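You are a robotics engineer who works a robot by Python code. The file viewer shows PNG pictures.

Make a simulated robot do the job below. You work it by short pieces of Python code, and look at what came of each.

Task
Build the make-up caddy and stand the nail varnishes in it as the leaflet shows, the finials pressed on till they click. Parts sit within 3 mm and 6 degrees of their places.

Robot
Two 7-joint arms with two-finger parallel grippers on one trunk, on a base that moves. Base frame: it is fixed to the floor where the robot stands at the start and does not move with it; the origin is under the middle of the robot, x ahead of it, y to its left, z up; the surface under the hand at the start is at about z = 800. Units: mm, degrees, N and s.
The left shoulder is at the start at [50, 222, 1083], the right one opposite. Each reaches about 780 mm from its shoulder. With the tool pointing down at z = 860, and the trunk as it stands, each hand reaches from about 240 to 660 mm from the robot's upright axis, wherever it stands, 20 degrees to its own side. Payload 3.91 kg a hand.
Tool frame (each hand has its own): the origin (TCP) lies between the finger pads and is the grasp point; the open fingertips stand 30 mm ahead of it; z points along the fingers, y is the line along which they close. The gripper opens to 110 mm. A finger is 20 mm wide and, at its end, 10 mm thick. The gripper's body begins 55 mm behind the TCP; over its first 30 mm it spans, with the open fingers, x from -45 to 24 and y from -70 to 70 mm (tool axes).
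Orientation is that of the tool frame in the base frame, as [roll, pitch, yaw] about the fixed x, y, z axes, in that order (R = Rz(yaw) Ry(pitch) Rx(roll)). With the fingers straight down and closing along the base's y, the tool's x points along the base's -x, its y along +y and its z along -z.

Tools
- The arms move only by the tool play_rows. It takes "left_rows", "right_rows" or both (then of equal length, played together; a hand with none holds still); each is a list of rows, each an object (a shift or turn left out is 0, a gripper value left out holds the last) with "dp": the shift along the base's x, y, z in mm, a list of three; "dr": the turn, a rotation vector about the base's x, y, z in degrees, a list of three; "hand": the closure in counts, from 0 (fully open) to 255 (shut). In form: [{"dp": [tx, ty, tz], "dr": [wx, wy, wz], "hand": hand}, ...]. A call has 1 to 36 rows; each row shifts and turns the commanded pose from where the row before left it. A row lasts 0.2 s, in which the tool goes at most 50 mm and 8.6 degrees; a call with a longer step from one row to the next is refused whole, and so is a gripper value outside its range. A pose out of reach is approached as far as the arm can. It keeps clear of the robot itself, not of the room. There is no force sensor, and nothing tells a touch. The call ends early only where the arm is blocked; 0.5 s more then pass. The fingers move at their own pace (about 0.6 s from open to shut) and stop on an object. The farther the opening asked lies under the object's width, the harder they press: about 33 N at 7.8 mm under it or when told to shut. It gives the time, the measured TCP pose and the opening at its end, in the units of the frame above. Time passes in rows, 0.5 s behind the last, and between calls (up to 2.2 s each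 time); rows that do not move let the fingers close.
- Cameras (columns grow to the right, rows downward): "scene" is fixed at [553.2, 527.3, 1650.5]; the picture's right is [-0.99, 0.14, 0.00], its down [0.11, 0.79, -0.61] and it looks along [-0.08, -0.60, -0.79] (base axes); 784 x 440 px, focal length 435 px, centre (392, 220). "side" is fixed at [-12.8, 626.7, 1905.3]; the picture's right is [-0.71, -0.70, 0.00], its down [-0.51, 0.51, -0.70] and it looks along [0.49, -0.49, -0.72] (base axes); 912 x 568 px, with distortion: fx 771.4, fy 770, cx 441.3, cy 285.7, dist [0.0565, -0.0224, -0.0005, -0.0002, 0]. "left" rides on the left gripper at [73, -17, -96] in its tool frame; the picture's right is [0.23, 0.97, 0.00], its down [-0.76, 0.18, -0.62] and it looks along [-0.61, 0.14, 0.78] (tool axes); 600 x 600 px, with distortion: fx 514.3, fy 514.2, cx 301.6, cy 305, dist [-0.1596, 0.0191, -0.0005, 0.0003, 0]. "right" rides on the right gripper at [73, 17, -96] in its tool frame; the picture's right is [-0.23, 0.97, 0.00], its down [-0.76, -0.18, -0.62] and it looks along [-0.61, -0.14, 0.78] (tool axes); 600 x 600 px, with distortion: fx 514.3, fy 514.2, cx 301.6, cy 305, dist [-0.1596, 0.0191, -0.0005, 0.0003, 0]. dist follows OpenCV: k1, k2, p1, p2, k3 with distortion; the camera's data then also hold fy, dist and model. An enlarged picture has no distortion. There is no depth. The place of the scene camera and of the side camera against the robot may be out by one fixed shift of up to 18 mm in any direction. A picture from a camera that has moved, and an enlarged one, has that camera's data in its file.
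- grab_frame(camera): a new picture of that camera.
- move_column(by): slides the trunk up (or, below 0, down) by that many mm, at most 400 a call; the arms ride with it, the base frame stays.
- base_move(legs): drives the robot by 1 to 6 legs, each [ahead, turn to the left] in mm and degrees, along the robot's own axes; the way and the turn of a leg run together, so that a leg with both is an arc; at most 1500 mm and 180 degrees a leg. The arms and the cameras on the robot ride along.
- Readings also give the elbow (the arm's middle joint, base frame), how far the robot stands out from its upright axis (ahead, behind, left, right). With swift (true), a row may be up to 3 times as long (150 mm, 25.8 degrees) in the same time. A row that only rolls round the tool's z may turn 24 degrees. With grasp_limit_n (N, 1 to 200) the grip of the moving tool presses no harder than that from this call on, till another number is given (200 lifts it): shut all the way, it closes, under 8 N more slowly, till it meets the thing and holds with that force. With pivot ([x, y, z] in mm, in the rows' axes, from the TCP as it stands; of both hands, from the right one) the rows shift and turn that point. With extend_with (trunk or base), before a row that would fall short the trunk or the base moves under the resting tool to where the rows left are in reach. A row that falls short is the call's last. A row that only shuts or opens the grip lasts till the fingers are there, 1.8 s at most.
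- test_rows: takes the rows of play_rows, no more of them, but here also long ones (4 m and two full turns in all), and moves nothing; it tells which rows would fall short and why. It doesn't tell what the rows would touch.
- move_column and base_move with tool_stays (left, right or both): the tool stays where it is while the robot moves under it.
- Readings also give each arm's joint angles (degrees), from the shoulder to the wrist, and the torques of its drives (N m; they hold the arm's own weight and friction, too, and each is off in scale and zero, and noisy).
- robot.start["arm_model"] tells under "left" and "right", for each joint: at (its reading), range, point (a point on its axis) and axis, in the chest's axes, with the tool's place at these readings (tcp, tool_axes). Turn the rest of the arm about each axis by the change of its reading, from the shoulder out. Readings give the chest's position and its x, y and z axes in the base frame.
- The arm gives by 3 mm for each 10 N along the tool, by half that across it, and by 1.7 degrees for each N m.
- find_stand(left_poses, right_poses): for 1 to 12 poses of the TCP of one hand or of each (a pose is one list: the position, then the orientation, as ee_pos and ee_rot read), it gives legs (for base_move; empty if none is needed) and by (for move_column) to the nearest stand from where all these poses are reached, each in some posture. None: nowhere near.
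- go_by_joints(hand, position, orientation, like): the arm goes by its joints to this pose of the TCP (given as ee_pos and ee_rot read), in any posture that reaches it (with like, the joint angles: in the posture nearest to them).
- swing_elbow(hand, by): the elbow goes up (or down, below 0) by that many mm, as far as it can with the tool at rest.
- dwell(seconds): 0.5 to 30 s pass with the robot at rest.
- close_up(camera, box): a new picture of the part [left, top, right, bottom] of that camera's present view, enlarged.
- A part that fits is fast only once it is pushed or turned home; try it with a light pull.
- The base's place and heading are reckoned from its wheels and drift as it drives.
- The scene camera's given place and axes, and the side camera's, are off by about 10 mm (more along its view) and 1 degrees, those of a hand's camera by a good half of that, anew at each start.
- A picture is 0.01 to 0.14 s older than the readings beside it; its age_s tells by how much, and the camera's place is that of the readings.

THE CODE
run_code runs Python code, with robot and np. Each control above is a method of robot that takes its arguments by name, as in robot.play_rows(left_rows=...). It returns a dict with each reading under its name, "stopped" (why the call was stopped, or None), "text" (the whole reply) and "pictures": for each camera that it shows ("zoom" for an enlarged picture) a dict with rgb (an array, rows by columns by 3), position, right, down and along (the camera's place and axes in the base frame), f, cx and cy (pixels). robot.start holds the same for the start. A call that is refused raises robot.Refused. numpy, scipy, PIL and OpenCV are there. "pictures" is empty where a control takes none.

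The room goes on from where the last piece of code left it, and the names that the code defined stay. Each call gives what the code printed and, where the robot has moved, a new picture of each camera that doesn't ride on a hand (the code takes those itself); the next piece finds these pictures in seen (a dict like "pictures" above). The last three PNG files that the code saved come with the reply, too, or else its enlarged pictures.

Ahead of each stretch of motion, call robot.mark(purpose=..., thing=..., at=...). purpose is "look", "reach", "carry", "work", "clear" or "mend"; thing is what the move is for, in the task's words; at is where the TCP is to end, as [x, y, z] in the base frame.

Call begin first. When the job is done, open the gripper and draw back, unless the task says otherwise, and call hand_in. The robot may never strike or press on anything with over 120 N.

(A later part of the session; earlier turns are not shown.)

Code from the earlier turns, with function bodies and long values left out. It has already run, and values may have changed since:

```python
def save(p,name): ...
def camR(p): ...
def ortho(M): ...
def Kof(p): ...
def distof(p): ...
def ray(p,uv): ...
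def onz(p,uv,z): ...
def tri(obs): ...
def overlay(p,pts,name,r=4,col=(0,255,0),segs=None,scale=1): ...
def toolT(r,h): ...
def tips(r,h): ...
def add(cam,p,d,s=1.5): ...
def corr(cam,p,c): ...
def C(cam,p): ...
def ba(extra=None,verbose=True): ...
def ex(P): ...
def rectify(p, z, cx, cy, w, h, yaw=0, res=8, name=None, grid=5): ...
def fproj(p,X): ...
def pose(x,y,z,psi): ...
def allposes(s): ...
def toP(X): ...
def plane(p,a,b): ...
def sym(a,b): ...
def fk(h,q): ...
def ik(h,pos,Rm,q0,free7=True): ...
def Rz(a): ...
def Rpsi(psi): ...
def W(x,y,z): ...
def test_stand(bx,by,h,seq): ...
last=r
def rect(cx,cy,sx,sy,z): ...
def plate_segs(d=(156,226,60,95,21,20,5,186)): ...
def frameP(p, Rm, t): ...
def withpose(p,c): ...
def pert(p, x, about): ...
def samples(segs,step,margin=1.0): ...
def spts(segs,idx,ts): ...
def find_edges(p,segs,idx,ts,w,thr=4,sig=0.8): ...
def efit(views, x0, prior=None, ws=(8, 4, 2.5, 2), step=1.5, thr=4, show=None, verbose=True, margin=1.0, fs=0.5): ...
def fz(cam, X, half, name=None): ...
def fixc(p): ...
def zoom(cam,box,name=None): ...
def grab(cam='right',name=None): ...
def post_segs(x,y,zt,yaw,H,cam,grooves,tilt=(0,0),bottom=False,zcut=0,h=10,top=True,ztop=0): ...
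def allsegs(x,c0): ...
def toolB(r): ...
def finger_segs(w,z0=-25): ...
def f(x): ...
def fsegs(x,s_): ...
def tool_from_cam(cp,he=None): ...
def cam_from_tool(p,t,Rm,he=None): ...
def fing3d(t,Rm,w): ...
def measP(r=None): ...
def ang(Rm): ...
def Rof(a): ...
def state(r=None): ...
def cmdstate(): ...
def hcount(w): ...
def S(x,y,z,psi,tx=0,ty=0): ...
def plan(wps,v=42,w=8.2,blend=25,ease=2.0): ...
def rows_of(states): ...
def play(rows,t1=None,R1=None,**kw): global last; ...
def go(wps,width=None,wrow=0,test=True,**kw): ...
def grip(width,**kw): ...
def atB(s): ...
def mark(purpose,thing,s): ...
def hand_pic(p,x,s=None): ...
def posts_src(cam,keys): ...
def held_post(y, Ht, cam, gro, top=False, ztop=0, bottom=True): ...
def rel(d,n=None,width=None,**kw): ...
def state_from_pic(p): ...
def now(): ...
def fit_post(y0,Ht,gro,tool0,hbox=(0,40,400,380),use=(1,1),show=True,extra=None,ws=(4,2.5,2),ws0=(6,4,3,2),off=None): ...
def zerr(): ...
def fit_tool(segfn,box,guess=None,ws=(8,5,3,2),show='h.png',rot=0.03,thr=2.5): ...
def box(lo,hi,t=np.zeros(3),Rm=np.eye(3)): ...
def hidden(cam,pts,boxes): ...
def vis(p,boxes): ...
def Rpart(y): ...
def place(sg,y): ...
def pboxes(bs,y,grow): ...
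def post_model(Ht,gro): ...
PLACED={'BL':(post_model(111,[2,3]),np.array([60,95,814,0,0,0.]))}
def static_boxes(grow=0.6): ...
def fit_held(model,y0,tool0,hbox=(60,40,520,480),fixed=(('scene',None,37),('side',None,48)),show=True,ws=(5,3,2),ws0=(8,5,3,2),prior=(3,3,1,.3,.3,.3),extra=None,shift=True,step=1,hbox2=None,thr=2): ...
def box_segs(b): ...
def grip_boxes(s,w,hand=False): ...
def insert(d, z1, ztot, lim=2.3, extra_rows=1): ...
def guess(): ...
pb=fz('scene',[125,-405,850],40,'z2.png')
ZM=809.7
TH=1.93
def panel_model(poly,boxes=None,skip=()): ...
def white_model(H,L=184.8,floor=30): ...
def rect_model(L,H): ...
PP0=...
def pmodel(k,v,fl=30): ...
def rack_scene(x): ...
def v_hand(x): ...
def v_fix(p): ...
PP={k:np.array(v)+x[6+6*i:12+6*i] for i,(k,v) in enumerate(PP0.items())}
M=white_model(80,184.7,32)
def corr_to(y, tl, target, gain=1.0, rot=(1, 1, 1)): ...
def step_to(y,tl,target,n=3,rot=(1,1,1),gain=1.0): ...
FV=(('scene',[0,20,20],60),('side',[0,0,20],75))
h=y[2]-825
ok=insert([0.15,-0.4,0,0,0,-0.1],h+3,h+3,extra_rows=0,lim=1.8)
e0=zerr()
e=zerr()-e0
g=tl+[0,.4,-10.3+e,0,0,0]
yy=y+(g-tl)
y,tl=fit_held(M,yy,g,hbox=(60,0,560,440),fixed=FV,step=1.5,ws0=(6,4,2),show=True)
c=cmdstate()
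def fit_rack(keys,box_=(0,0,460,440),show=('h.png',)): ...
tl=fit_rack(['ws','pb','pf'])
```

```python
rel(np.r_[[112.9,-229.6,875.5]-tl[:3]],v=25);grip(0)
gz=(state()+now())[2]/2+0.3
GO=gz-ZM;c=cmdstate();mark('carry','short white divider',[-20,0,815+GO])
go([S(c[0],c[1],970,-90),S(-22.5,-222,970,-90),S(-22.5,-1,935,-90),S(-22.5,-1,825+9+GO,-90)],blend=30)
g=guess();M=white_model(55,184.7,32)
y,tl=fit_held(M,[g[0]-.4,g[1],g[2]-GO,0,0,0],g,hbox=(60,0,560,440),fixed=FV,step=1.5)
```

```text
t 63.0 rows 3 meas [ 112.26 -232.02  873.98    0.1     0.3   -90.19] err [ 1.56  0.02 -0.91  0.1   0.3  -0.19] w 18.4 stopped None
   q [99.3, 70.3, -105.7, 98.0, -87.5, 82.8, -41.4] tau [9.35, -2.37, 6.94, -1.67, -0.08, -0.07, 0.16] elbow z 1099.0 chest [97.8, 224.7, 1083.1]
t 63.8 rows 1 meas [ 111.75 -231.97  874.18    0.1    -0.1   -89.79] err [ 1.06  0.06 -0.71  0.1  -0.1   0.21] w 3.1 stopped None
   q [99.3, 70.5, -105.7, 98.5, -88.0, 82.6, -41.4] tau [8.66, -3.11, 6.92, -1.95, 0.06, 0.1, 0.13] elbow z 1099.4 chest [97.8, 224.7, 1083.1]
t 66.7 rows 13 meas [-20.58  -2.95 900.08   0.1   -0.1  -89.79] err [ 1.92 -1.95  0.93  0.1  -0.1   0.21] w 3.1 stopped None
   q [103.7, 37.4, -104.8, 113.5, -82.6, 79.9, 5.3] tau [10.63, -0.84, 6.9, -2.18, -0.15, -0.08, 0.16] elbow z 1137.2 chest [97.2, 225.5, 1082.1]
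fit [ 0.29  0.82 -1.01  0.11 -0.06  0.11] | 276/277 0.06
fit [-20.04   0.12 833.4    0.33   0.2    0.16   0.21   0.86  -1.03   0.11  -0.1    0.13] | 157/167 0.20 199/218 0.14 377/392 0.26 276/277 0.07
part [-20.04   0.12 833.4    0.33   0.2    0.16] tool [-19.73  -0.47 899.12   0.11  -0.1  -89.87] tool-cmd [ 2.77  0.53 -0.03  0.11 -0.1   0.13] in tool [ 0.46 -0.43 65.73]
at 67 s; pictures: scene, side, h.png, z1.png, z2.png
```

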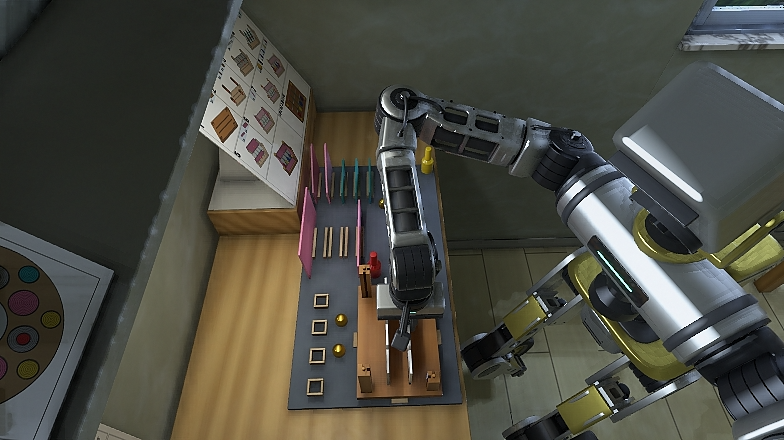

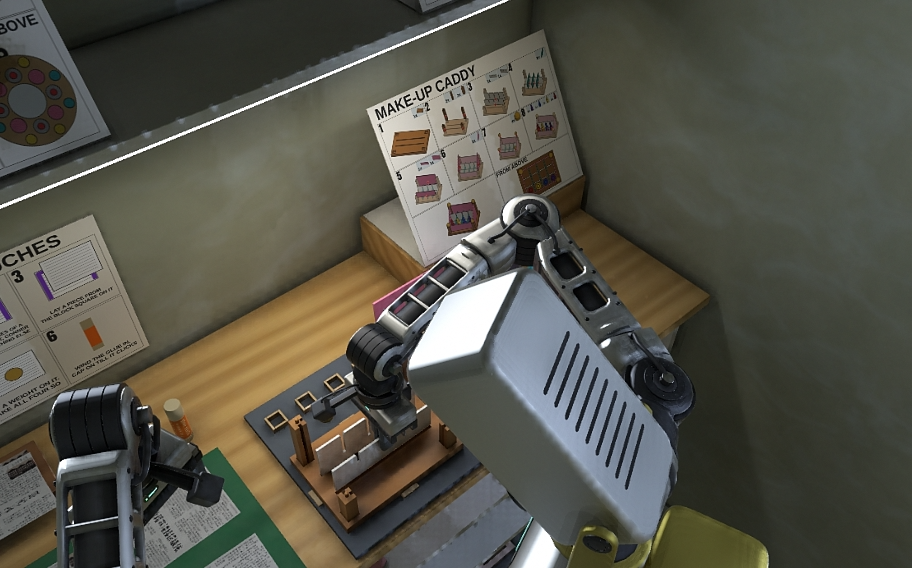

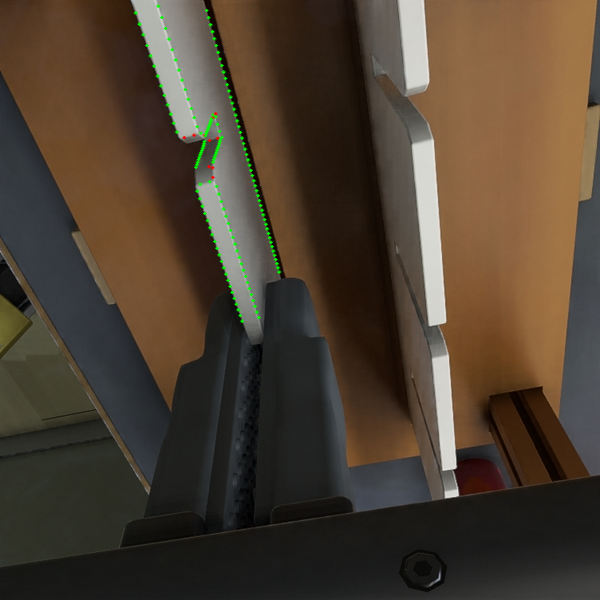

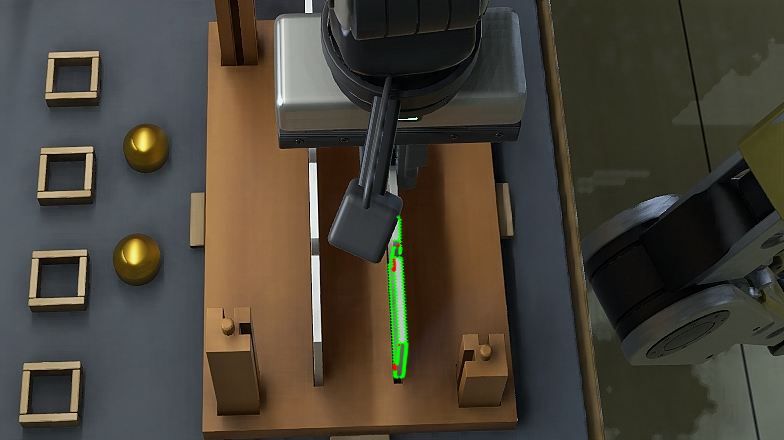

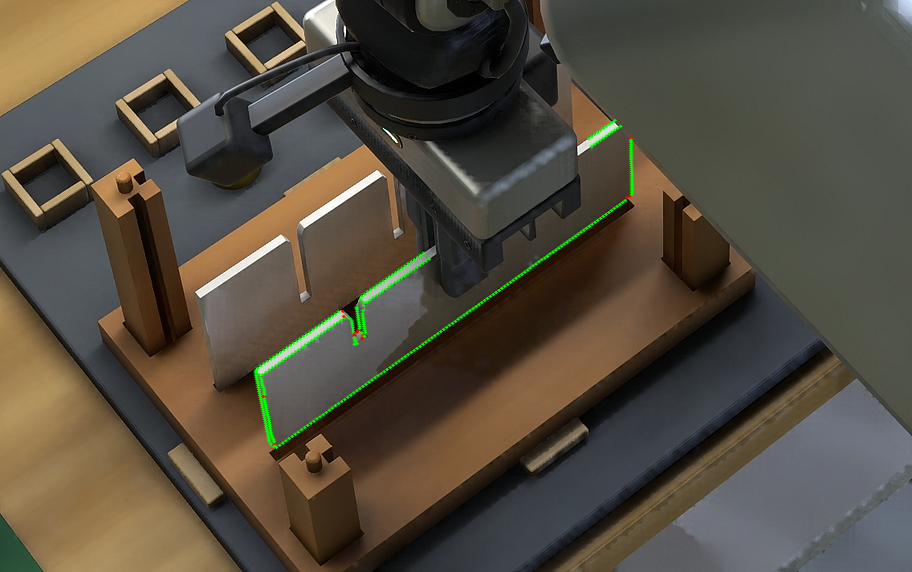

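```python
mark('work','short white divider',[-20,0,881])
y,tl=step_to(y,tl,[-20,0,827.3,0,0,0],n=2,rot=(0,0,0),gain=0)
y,tl=fit_held(M,y,tl,hbox=(60,0,560,440),fixed=FV,step=1.5,ws0=(6,4,2),show=False)
d=np.array([-20-y[0],-y[1]]);d=np.where(np.abs(d)>0.2,d*0.7,0);h=y[2]-825
ok=insert(np.r_[d,0,0,0,-0.1 if y[5]>0.17 else 0],h+3.2,h+12,extra_rows=0,lim=1.6)
g=tl+[d[0],d[1],-h-(10 if ok else 0),0,0,0];yy=y+(g-tl)
y,tl=fit_held(M,yy,g,hbox=(60,0,560,440),fixed=FV,step=1.5,ws0=(6,4,2),show=True)
```

```text
t 67.4 rows 2 meas [-20.31  -3.53 892.38   0.1    0.   -89.79] err [ 2.19 -2.53 -0.67  0.1   0.    0.21] w 3.1 stopped None
   q [102.9, 37.3, -105.2, 113.5, -83.4, 79.2, 5.4] tau [10.68, -1.51, 6.79, -2.28, -0.19, -0.08, 0.19] elbow z 1134.2 chest [97.2, 225.5, 1082.1]
fit [-0.09 -0.3  -0.77 -0.01  0.   -0.  ] | 193/196 0.06
fit [-20.06  -0.14 827.43   0.2    0.14   0.19  -0.26  -0.32  -0.82   0.    -0.08   0.03] | 158/167 0.15 192/212 0.17 377/398 0.20 192/195 0.09
part [-20.06  -0.14 827.43   0.2    0.14   0.19] tool [-19.99  -0.79 892.21   0.12  -0.18 -89.83] tool-cmd [ 2.51  0.21 -0.84  0.12 -0.18  0.17] in tool [ 0.51 -0.28 64.78]
t 68.4 rows 3 meas [-21.3   -1.83 886.58   0.1    0.   -89.79] err [ 1.2  -0.83 -0.84  0.1   0.    0.31] w 3.1 stopped None
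   q [102.3, 37.3, -105.6, 113.5, -84.2, 78.7, 5.5] tau [10.33, -1.82, 6.68, -2.3, -0.18, -0.08, 0.22] elbow z 1129.1 chest [97.2, 225.5, 1082.1]
held back by 0.07
t 69.0 rows 2 meas [-21.52  -2.55 878.98   0.    -0.1  -89.79] err [ 0.98 -1.55  0.36  0.   -0.1   0.31] w 3.1 stopped None
   q [101.4, 37.1, -106.1, 113.4, -85.2, 78.1, 5.7] tau [10.14, -2.15, 6.05, -2.2, -0.05, 0.05, 0.3] elbow z 1123.5 chest [97.0, 225.4, 1082.2]
held back by 1.06
fit [ 0.07 -0.05 -0.38 -0.01  0.01 -0.01] | 149/152 0.08
fit [-20.21  -0.35 814.07   0.16   0.24   0.21   0.07  -0.01  -0.39  -0.03   0.02   0.  ] | 110/116 0.22 132/160 0.19 247/264 0.28 151/154 0.07
part [-20.21  -0.35 814.07   0.16   0.24   0.21] tool [-19.91  -0.8  879.39   0.09  -0.16 -89.83] tool-cmd [ 2.59  0.2   0.77  0.09 -0.16  0.27] in tool [ 0.35 -0.48 65.32]
at 69 s; pictures: scene, side, h.png, z1.png, z2.png
```

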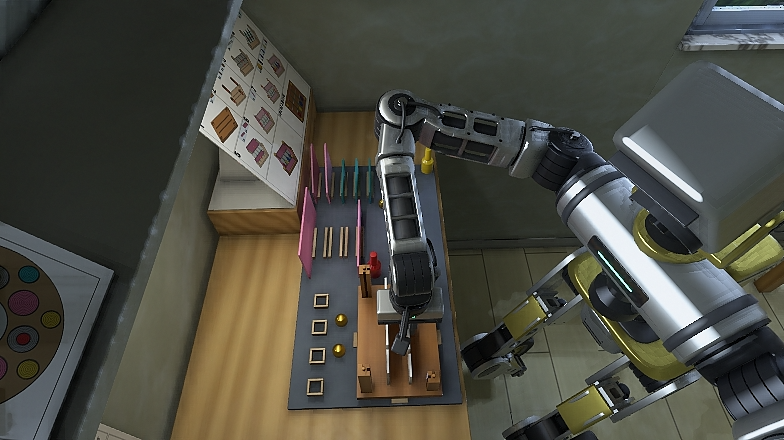

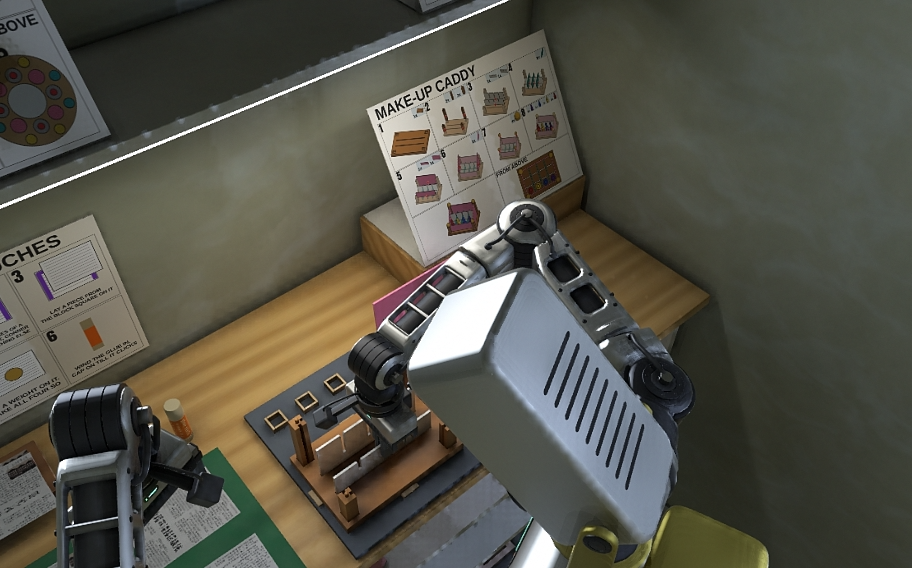

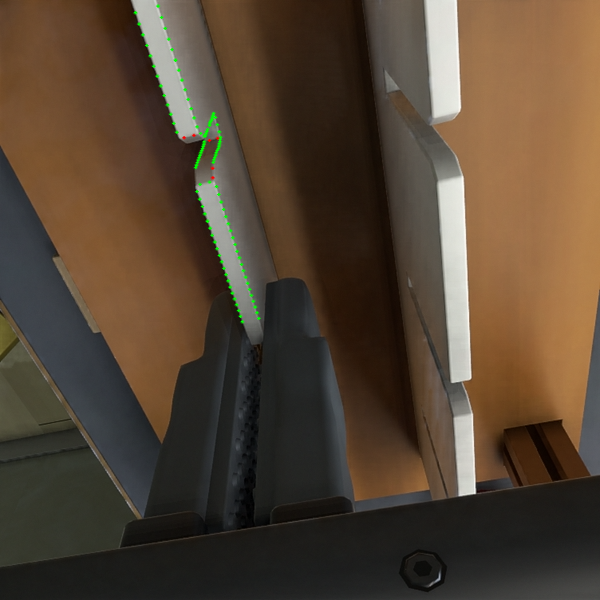

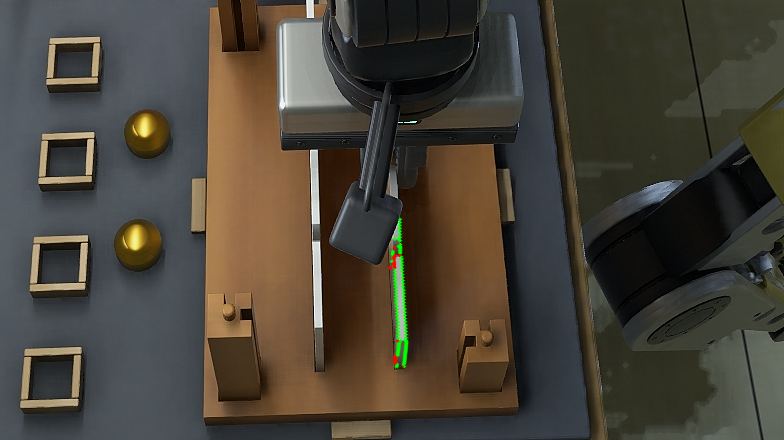

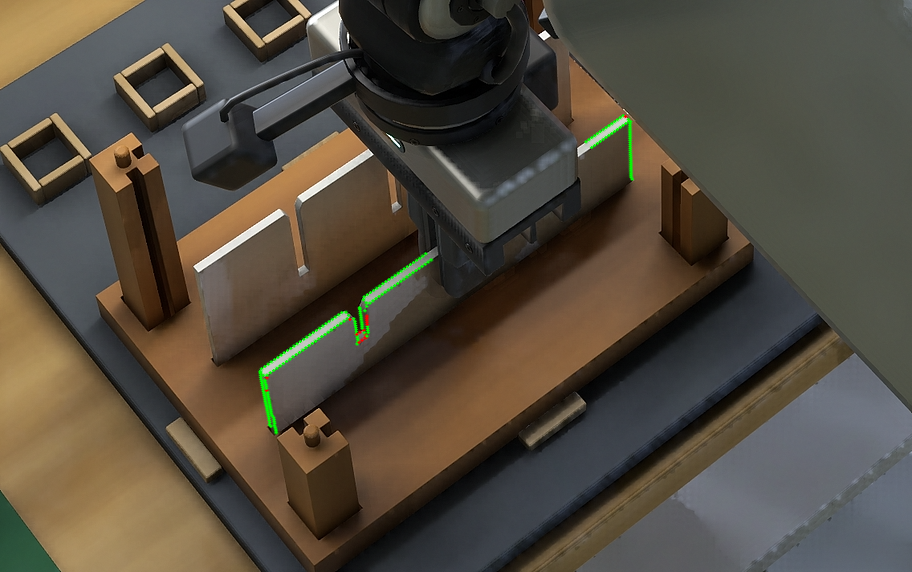

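```python
PLACED['ws']=(M,np.array([-20,0,815,0,0,0.]))
mark('clear','short white divider',[-20,0,930]);grip(17)
c=cmdstate();mark('reach','teal divider',[52.3,-405,862])
go([S(c[0],c[1],945,-90),S(-10,-200,945,-90),S(50.5,-404,945,-90),S(50.5,-404,893,-90)],blend=30)
H=grab('right','h.png')
a=fz('scene',[0,0,850],66,'z1.png');b=fz('side',[0,0,850],78,'z2.png')
```

```text
t 69.5 rows 1 meas [-21.95  -2.3  878.38   0.    -0.1  -89.79] err [ 0.55 -1.3  -0.24  0.   -0.1   0.31] w 17.2 stopped None
   q [101.4, 37.1, -106.2, 113.5, -85.4, 78.0, 5.8] tau [10.69, -1.54, 6.77, -2.22, -0.13, -0.03, 0.15] elbow z 1125.9 chest [97.2, 225.5, 1082.1]
t 73.0 rows 14 meas [  53.62 -406.75  889.88    0.     -0.    -89.69] err [ 3.12 -2.75 -3.12  0.   -0.    0.31] w 17.2 stopped None
   q [109.3, 99.3, -107.3, 102.0, -92.6, 92.4, -65.7] tau [5.05, -4.74, 7.68, -0.76, -0.11, 0.06, 0.22] elbow z 1066.8 chest [96.8, 225.2, 1083.6]
at 73 s; pictures: scene, side, h.png, z1.png, z2.png
```

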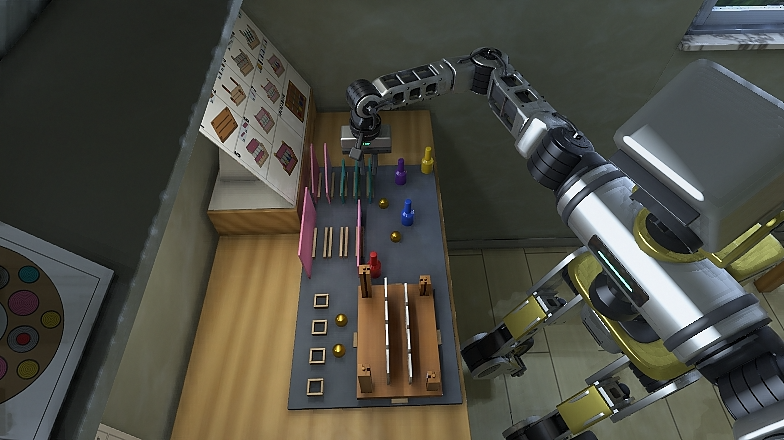

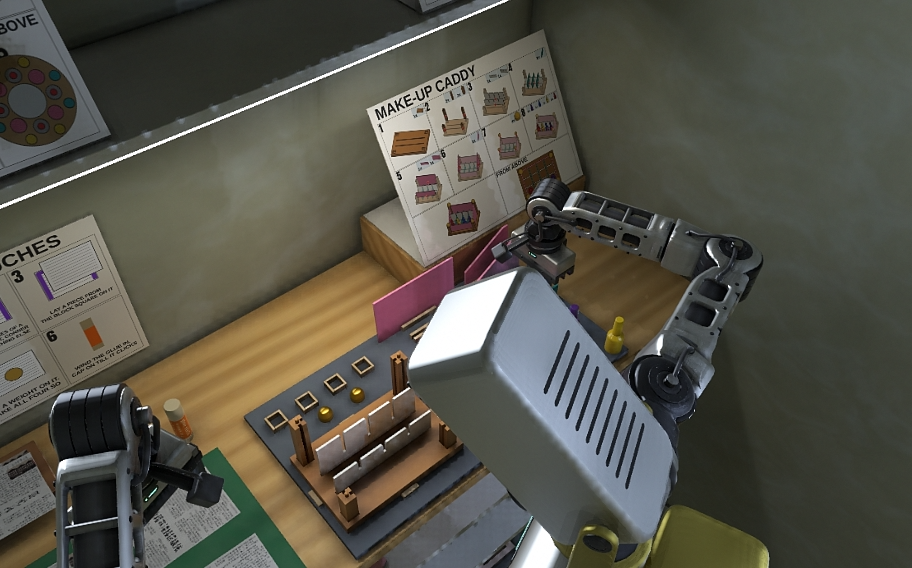

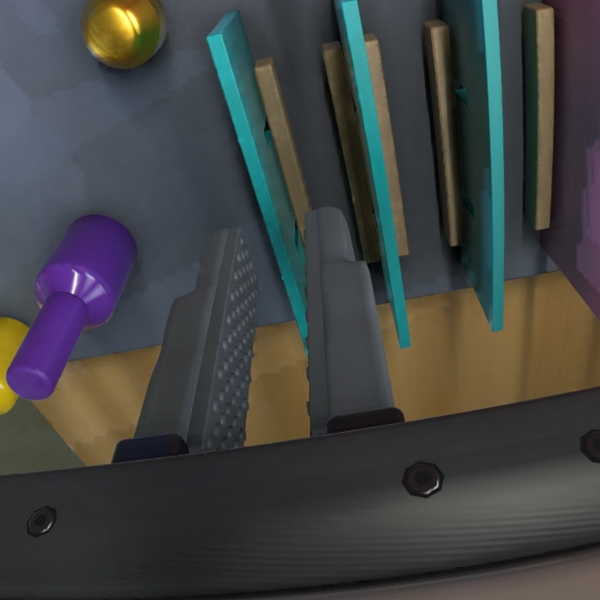

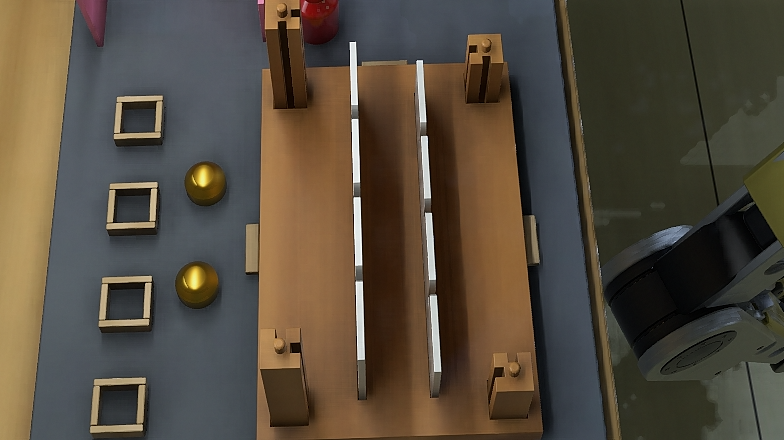

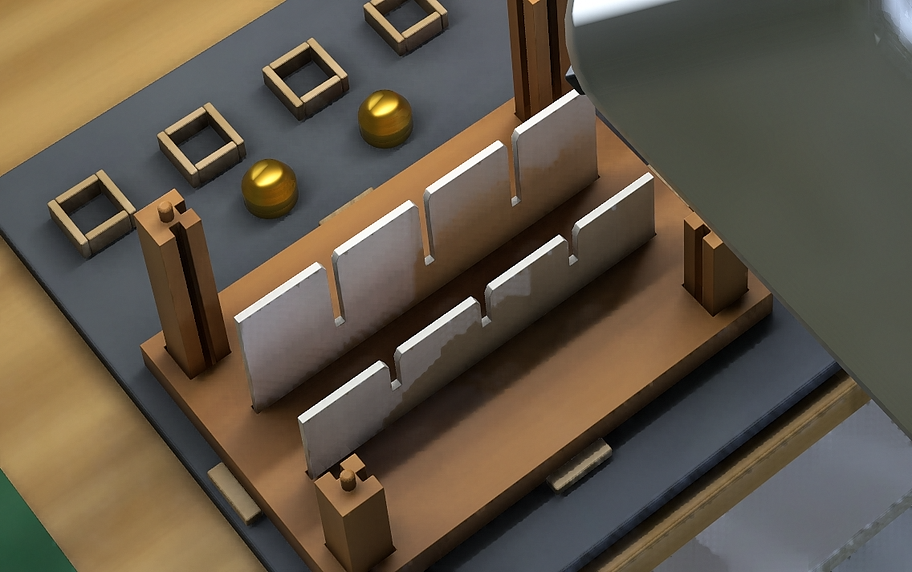

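```python
def white_model(H,L=184.7,floor=31,sw=2.5,ch=(2.0,3.5),pitch=47.5):
    poly=[(-L/2,0),(L/2,0),(L/2,H)];bx=[([-TH,-L/2,0],[TH,L/2,floor])];e=L/2
    for c in(pitch,0,-pitch):
        poly+=[(c+sw+ch[0],H),(c+sw,H-ch[1]),(c+sw,floor),(c-sw,floor),(c-sw,H-ch[1]),(c-sw-ch[0],H)];bx.append(([-TH,c+sw,0],[TH,e,H]));e=c-sw
    poly.append((-L/2,H));bx.append(([-TH,-L/2,0],[TH,e,H]))
    return panel_model(poly,bx)
PB=box([-78,-113,810],[78,113,824.9])
def whites(x):
    out=[]
    for i,(x0,H) in enumerate(((20,80),(-20,55))):
        v=x[5*i:5*i+5];out.append((white_model(H+v[4],184.7+x[10],31+x[11],2.5+x[12],(2+x[13],3.5+x[14]),47.5+x[15]),np.array([x0+v[0],v[1],815,0,v[2],v[3]])))
    return out
postb=lambda:[b_ for k in('BL','BR','FL','FR') for b_ in pboxes(PLACED[k][0]['bx'],PLACED[k][1],0.6)]
def vw_(p):
    def f(x):
        ms=whites(x);return vis(p,[b_ for m,y_ in ms for b_ in pboxes(m['bx'],y_,-.12)]+postb()+[PB]),np.concatenate([place(m['sg'],y_) for m,y_ in ms])
    return f
x=efit([vw_(a),vw_(b)],np.zeros(16),prior=[1,1,2,.3,1]*2+[1,2,1,1,1,1],ws=(5,3,2),step=1,thr=3,margin=0.7,show=[None,'z2.png'])
for k,v in zip(('wt','ws'),whites(x)): PLACED[k]=v;print(k,v[1])
xw=x.copy()
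def teal_model(L=113.6,H=40,top=20,sw=2.5,ch=(0,0.01),sp=20):
    poly=[(-L/2,0)];bx=[([-TH,-L/2,top],[TH,L/2,H])];e=-L/2
    for c in(-sp,sp):
        poly+=[(c-sw-ch[0],0),(c-sw,ch[1]),(c-sw,top),(c+sw,top),(c+sw,ch[1]),(c+sw+ch[0],0)];bx.append(([-TH,e,0],[TH,c-sw,H]));e=c+sw
    poly+=[(L/2,0),(L/2,H),(-L/2,H)];bx.append(([-TH,e,0],[TH,L/2,H]))
    return panel_model(poly,bx)
def side_model(L=109,H1=98,H0=40,flat=10):
    # high end toward -y
    bx=[([-TH,-L/2,0],[TH,-L/2+flat+(L-flat)*f,H1+(H0-H1)*f]) for f in np.linspace(0,1,12)]
    return panel_model([(-L/2,0),(L/2,0),(L/2,H0),(-L/2+flat,H1),(-L/2,H1)],bx)
TT0={'t1':[52.3,-404.5,0,0],'t2':[85.4,-404.8,0,0],'t3':[119.8,-404.8,-1.3,0],'s1':[152.5,-405,3.3,0],'s2':[184.8,-405,3.3,0]}
def rack2(x,keys):
    ms=[]
    for i,(k,v) in enumerate(TT0.items()):
        v=np.array(v)+x[6+4*i:10+4*i]
        if k in keys: ms.append((teal_model(113.6+x[26],40+x[27]) if k[0]=='t' else side_model(109+x[28],98+x[29],40+x[30],10+x[31]),np.array([v[0],v[1],ZM,0,v[2],v[3]])))
    bx=[b_ for m,y_ in ms for b_ in pboxes(m['bx'],y_,-0.12)]+[box([v[0]-9.5,-445,800],[v[0]+9.5,-365,822]) for v in TT0.values()]
    return np.concatenate([place(m['sg'],y_) for m,y_ in ms]),bx
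hz=zoom('right',(170,0,600,400));s0=guess()
oldb=[b_ for k in PP for b_ in pboxes(pmodel(k,PP[k])[0]['bx'],pmodel(k,PP[k])[1],1)]
def v1(x): sg,bx=rack2(x,TT0);return vis(hand_pic(hz,x[:6],s0),bx+grip_boxes(s0+x[:6],17,True)),sg
def v2(x): sg,bx=rack2(x,TT0);return vis(pb,bx+oldb),sg
x=efit([v1,v2],np.zeros(32),prior=[2,2,.5,.03,.03,.03]+[1,1,1,.3]*5+[.5,.5,.5,1,1,2],ws=(10,6,3,2),step=2,thr=3,show=['h.png','z1.png'])
xr2=x.copy();tl=s0+x[:6];print(tl,tl-cmdstate());TT={k:np.array(v)+x[6+4*i:10+4*i] for i,(k,v) in enumerate(TT0.items())};print(TT)
```

```text
fit [-0.31  0.22  0.04  0.01  0.35 -0.85  0.03  0.62  0.09 -0.62 -0.63  1.62  0.11 -0.32 -1.37 -0.48] | 1608/1691 0.11 1593/1643 0.16
wt [ 19.69   0.22 815.     0.     0.04   0.01]
ws [-20.85   0.03 815.     0.     0.62   0.09]
fit [-0.15  0.76  0.52 -0.   -0.02  0.12  0.66  1.29 -0.05 -0.05  0.51  1.58  0.09 -0.05 -0.87  1.62  1.33 -0.02 -0.78  2.14 -0.15 -0.03  0.01  1.95
 -0.27  0.03 -0.21  3.16 -0.3   1.79  3.63  1.76] | 533/555 0.28 978/1007 0.20
[  54.83 -404.46  890.54   -0.     -0.02  -89.88] [ 4.33 -0.46 -2.46 -0.   -0.02  0.12]
{'t1': array([  52.96, -403.21,   -0.05,   -0.05]), 't2': array([  85.91, -403.22,    0.09,   -0.05]), 't3': array([ 118.93, -403.18,    0.03,   -0.02]), 's1': array([ 151.72, -402.86,    3.15,   -0.03]), 's2': array([ 184.81, -403.05,    3.03,    0.03])}
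at 73 s; pictures: z2.png, h.png, z1.png
```

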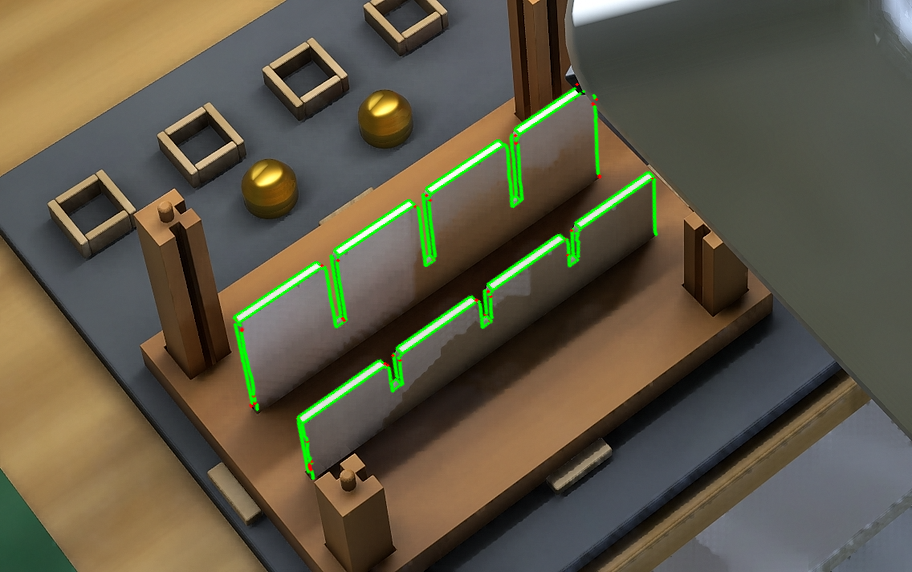

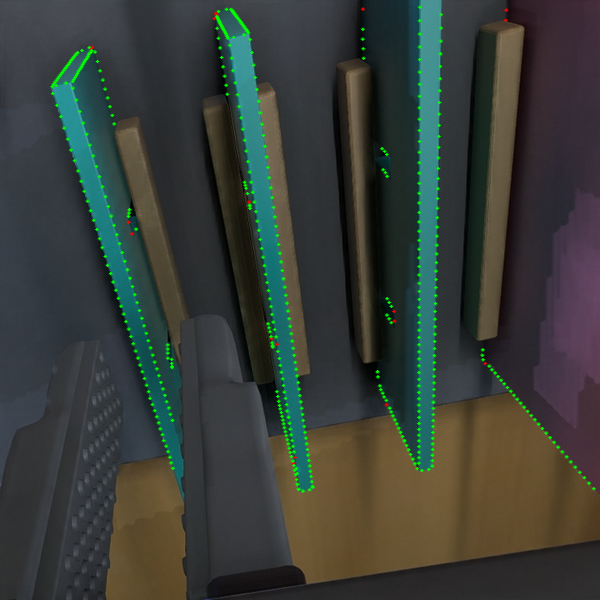

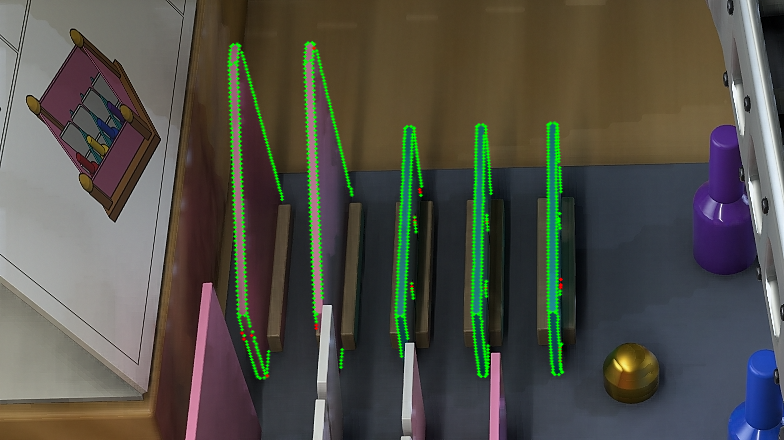

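```python
rel(np.r_[[52.9,-403.2,867]-tl[:3]],v=25);grip(0)
gz=(state()+now())[2]/2+0.5
GO=gz-ZM;print(GO);c=cmdstate();mark('carry','teal divider',[0,47,825+GO])
go([S(c[0],c[1],960,-90),S(20,-220,1008,-50),S(-1.5,47.5,1008,0),S(-1.5,47.5,902+GO,0)],blend=30)
g=guess();MT=teal_model(113.4,43.2,22)
MT90=dict(sg=MT['sg']@Rz(90).T,bx=[(Rz(90)@np.array(lo),Rz(90)@np.array(hi)) for lo,hi in MT['bx']])
def fixbx(m): m['bx']=[(np.minimum(lo,hi),np.maximum(lo,hi)) for lo,hi in m['bx']];return m
MT90=fixbx(MT90)
H=grab('right','h.png');a=fz('scene',[0,47,920],42,'z1.png');b=fz('side',[0,47,920],55,'z2.png')
```

```text
t 73.9 rows 3 meas [  52.   -403.81  868.08    0.     -0.1   -89.69] err [ 3.43 -1.06 -1.37  0.   -0.1   0.31] w 17.2 stopped None
   q [107.0, 99.4, -109.4, 102.7, -93.3, 87.9, -65.1] tau [3.53, -4.13, 7.39, -1.41, -0.1, -0.07, 0.09] elbow z 1068.8 chest [96.8, 225.2, 1083.6]
t 74.5 rows 1 meas [  51.93 -404.12  868.08    0.     -0.1   -89.69] err [ 3.36 -1.37 -1.37  0.   -0.1   0.31] w 3.0 stopped None
   q [107.0, 99.5, -109.4, 102.6, -93.3, 87.9, -65.1] tau [3.96, -4.81, 7.41, -0.75, -0.05, -0.01, 0.16] elbow z 1068.8 chest [96.8, 225.2, 1083.6]
59.22864965832878
t 78.1 rows 16 meas [  1.26  46.75 958.78   0.2    0.3   -0.09] err [ 2.76 -0.75 -2.45  0.2   0.3  -0.09] w 3.0 stopped None
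   q [105.4, 28.6, -96.8, 99.5, -76.3, 88.3, -88.7] tau [12.26, -1.01, 7.39, -2.73, -0.07, -0.08, 0.23] elbow z 1152.8 chest [97.5, 224.8, 1080.9]
at 78 s; pictures: scene, side, h.png, z1.png, z2.png
```

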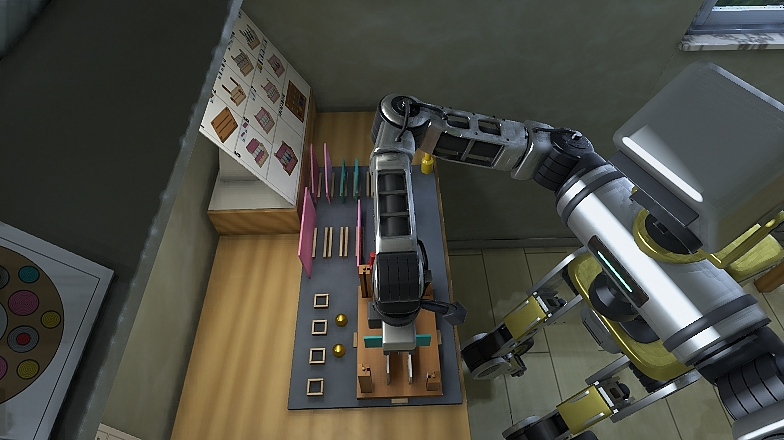

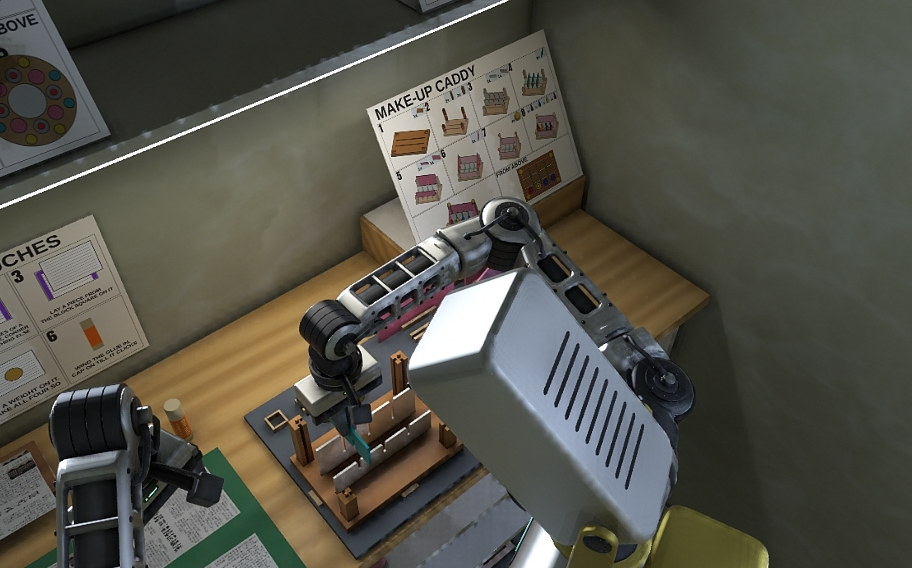

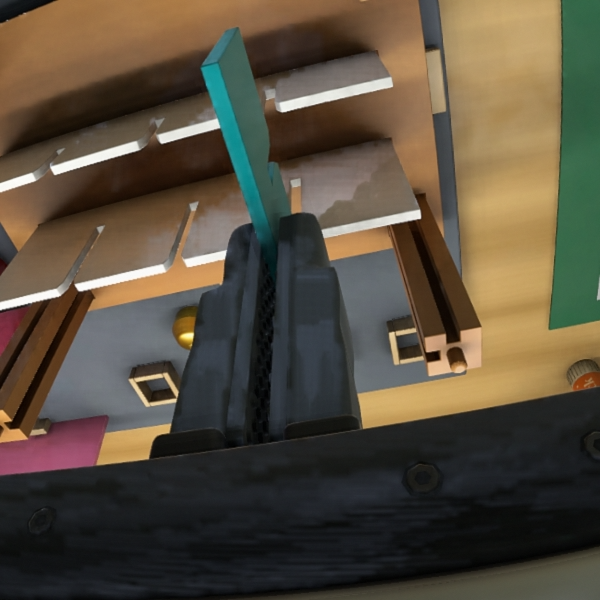

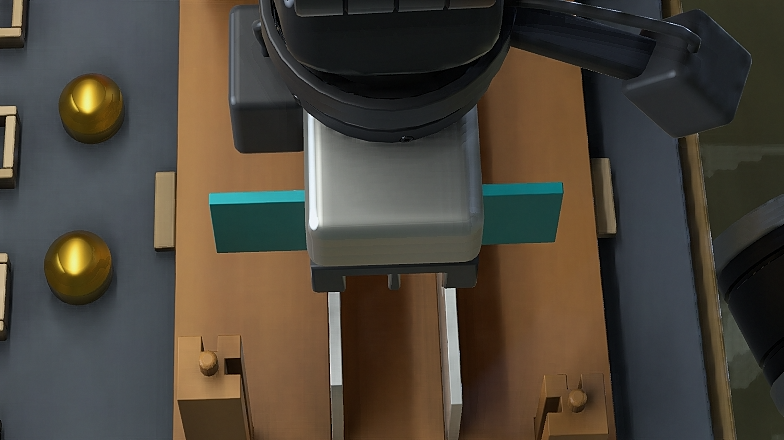

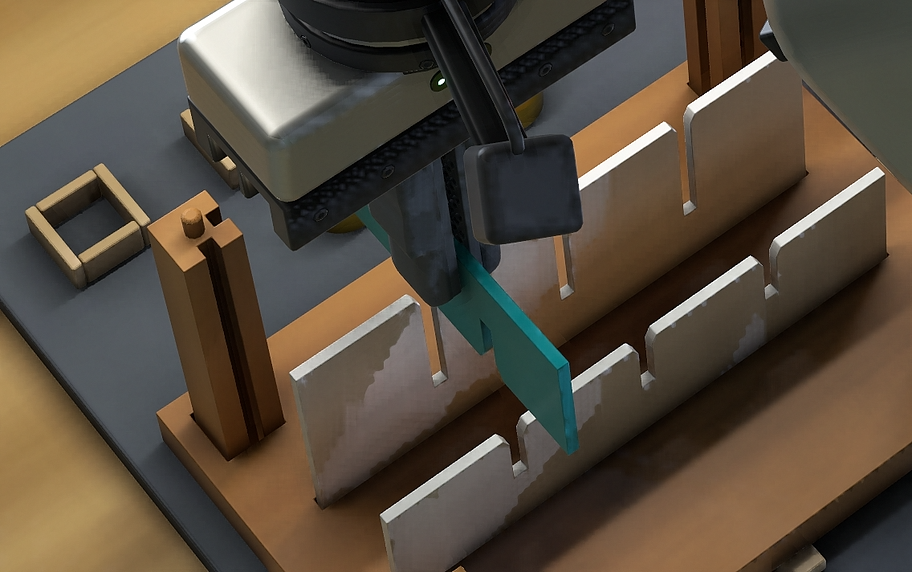

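```python
REFK=['wt','ws']
def static_boxes(grow=0.6): return [b_ for k,(m,y_) in PLACED.items() for b_ in pboxes(m['bx'],y_,-0.12 if k in REFK else grow)]
def refsegs(): return np.concatenate([place(PLACED[k][0]['sg'],PLACED[k][1]) for k in REFK])
_static=static_boxes
def static_boxes(grow=0.6): return _static(grow)+[PB]
MT=teal_model(113.4,43.2,22.5,2.6,(1.7,2.1))
MT90=fixbx(dict(sg=MT['sg']@Rz(90).T,bx=[(Rz(90)@np.array(lo),Rz(90)@np.array(hi)) for lo,hi in MT['bx']]))
FT=(('scene',[0,0,20],42),('side',[0,0,10],55))
y,tl=fit_held(MT90,[g[0],g[1]-.4,g[2]-GO,0,0,0],g,hbox=(20,0,480,400),fixed=FT,step=1.2,extra=refsegs(),ws=(8,5,3,2))
```

```text
fit [-0.84 -0.29  0.72  0.14  0.25 -0.06] | 1218/1308 0.22
fit [  1.85  47.34 901.27   0.27   0.27  -0.    -0.84  -0.3    0.73   0.14   0.26  -0.06] | 201/221 0.39 209/214 0.22 199/223 0.55 1210/1301 0.22
part [  1.85  47.34 901.27   0.27   0.27  -0.  ] tool [  1.21  47.39 959.84   0.14   0.26  -0.06] tool-cmd [ 2.71 -0.11 -1.39  0.14  0.26 -0.06] in tool [-0.9  -0.19 58.57]
at 78 s; pictures: h.png, z1.png, z2.png
```

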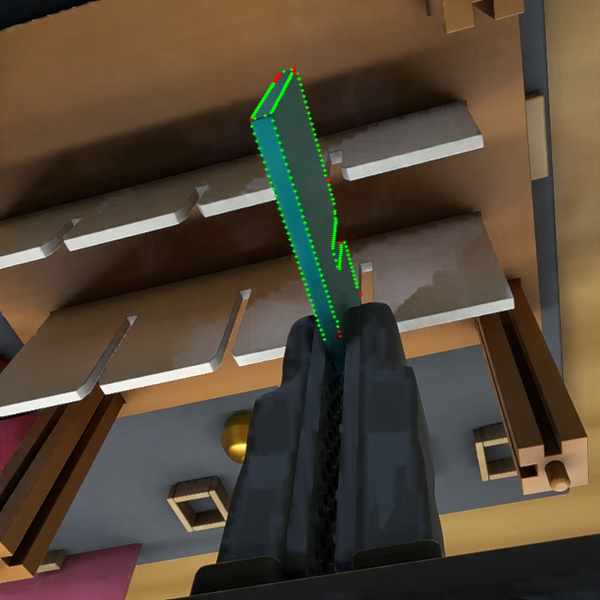

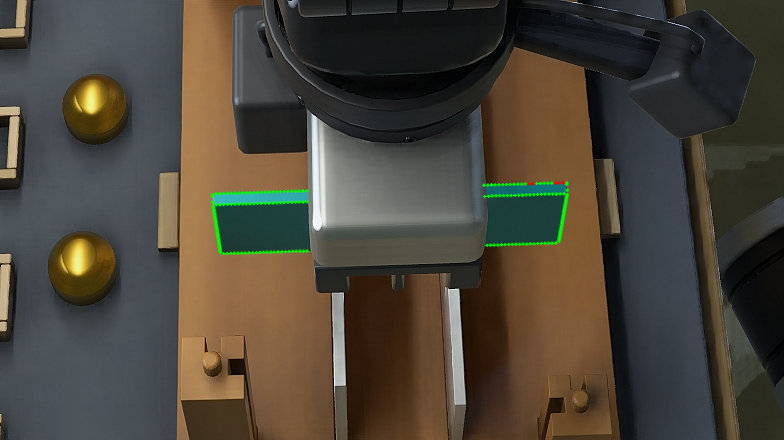

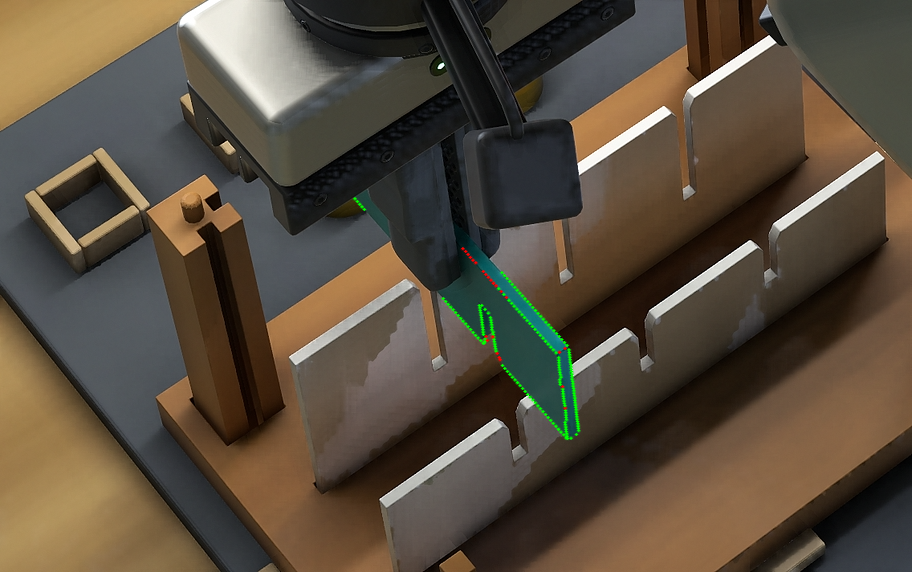

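```python
mark('work','teal divider',[0,47,884])
def descend(d,dz,n,**kw):
    c=cmdstate();d=np.r_[d,np.zeros(6-len(d))];zs=np.r_[min(2,dz/n),np.linspace(min(2,dz/n),dz,n)[1:]]
    rows,t1,R1=rows_of([c+d-[0,0,z,0,0,0] for z in zs]);return play(rows,t1,R1,**kw)
d=np.array([-2.1,-0.2,0,-0.15,-0.15,0]);dz=y[2]-852.5
descend(d,dz,6);d[2]=-dz
y,tl=fit_held(MT90,y+d,tl+d,hbox=(20,0,480,400),fixed=FT,step=1.2,extra=refsegs(),ws=(5,3,2))
```

```text
t 79.7 rows 6 meas [ -2.23  45.47 912.68  -0.4   -0.3    0.01] err [ 1.37 -1.83  0.22 -0.25 -0.15  0.01] w 3.0 stopped None
   q [100.8, 28.4, -99.8, 101.6, -81.8, 84.0, -86.7] tau [12.12, -0.65, 7.04, -2.12, -0.13, -0.1, 0.19] elbow z 1128.6 chest [97.5, 224.9, 1080.9]
fit [-1.03  0.6  -0.27 -0.64 -0.33 -0.02] | 723/966 0.40
fit [ -0.75  46.56 852.19  -0.33  -0.25   0.06  -1.     0.31   0.27  -0.56  -0.07   0.17] | 191/216 0.29 214/217 0.18 153/181 0.42 758/1002 0.61
part [ -0.75  46.56 852.19  -0.33  -0.25   0.06] tool [ -1.88  47.51 911.34  -0.57   0.04   0.11] tool-cmd [ 1.72  0.21 -1.12 -0.42  0.19  0.11] in tool [-1.17 -0.37 59.15]
at 80 s; pictures: scene, side, h.png, z1.png, z2.png
```

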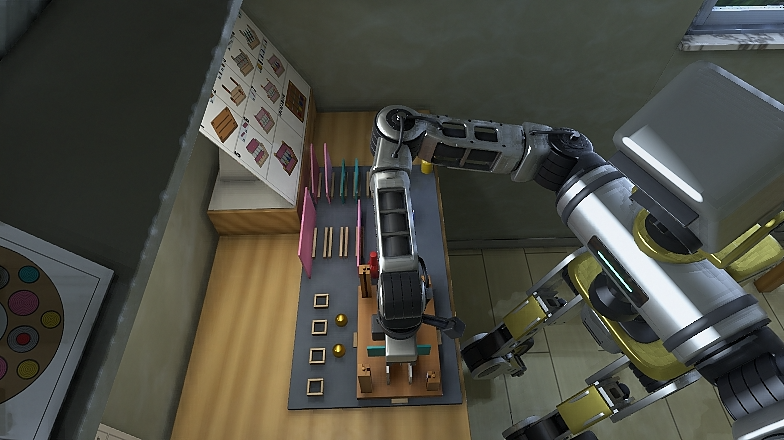

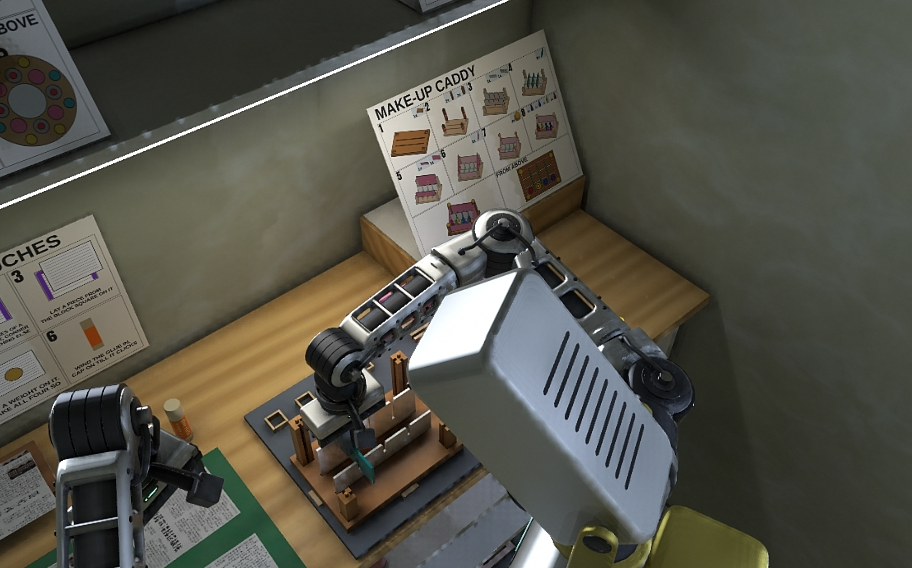

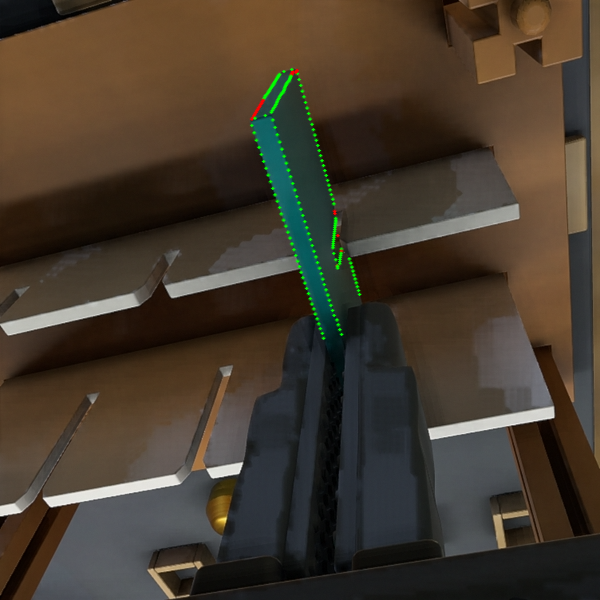

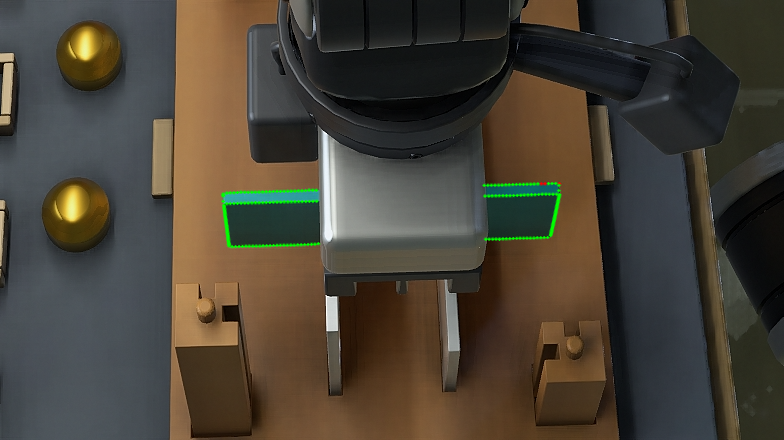

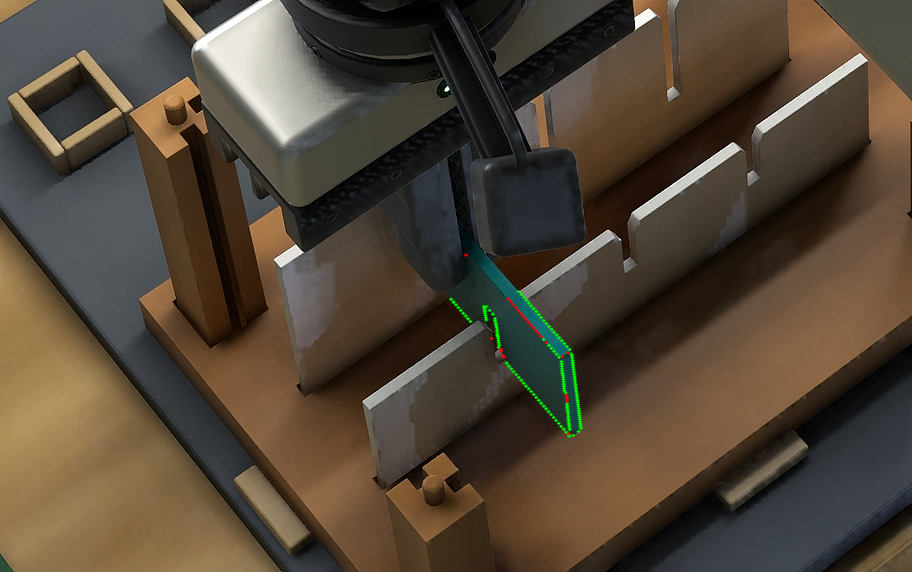

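```python
h=y[2]-825
ok=insert([0.4,0.3,0],10,h+1.5,extra_rows=0,lim=2.0)
d=np.array([.4,.3,-h if ok else -5,0,0,0])
y,tl=fit_held(MT90,y+d,tl+d,hbox=(20,0,480,400),fixed=FT,step=1.2,extra=refsegs(),ws=(5,3,2))
```

```text
t 81.0 rows 5 meas [ -2.35  46.67 901.28  -0.4   -0.2   -0.09] err [ 0.85 -0.93 -1.18 -0.25 -0.05 -0.09] w 3.0 stopped None
   q [99.7, 28.3, -100.4, 101.6, -82.9, 83.1, -86.6] tau [11.93, -0.6, 7.31, -2.19, -0.14, -0.15, 0.21] elbow z 1124.6 chest [97.5, 224.9, 1080.9]
held back by -0.14
t 82.1 rows 3 meas [ -2.54  47.45 884.78  -0.4   -0.     0.01] err [ 0.66 -0.15  1.02 -0.25  0.15  0.01] w 3.0 stopped None
   q [98.4, 27.8, -102.4, 101.2, -84.4, 80.7, -86.5] tau [11.05, -1.63, 6.37, -1.97, 0.1, -0.18, 0.19] elbow z 1118.8 chest [98.0, 225.5, 1084.5]
held back by 1.3
fit [ 0.5   0.31 -1.01  0.46 -0.17  0.01] | 563/733 0.36
fit [ -0.81  47.64 825.93  -0.32   0.22  -0.07   0.41   0.26  -0.98   0.47  -0.19   0.06] | 126/158 0.54 214/215 0.22 150/159 0.25 605/756 0.43
part [ -0.81  47.64 825.93  -0.32   0.22  -0.07] tool [ -1.07  48.06 883.17  -0.1   -0.15   0.17] tool-cmd [ 2.13  0.46 -0.59  0.05 -0.    0.17] in tool [-0.11 -0.33 57.25]
at 82 s; pictures: scene, side, h.png, z1.png, z2.png
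```

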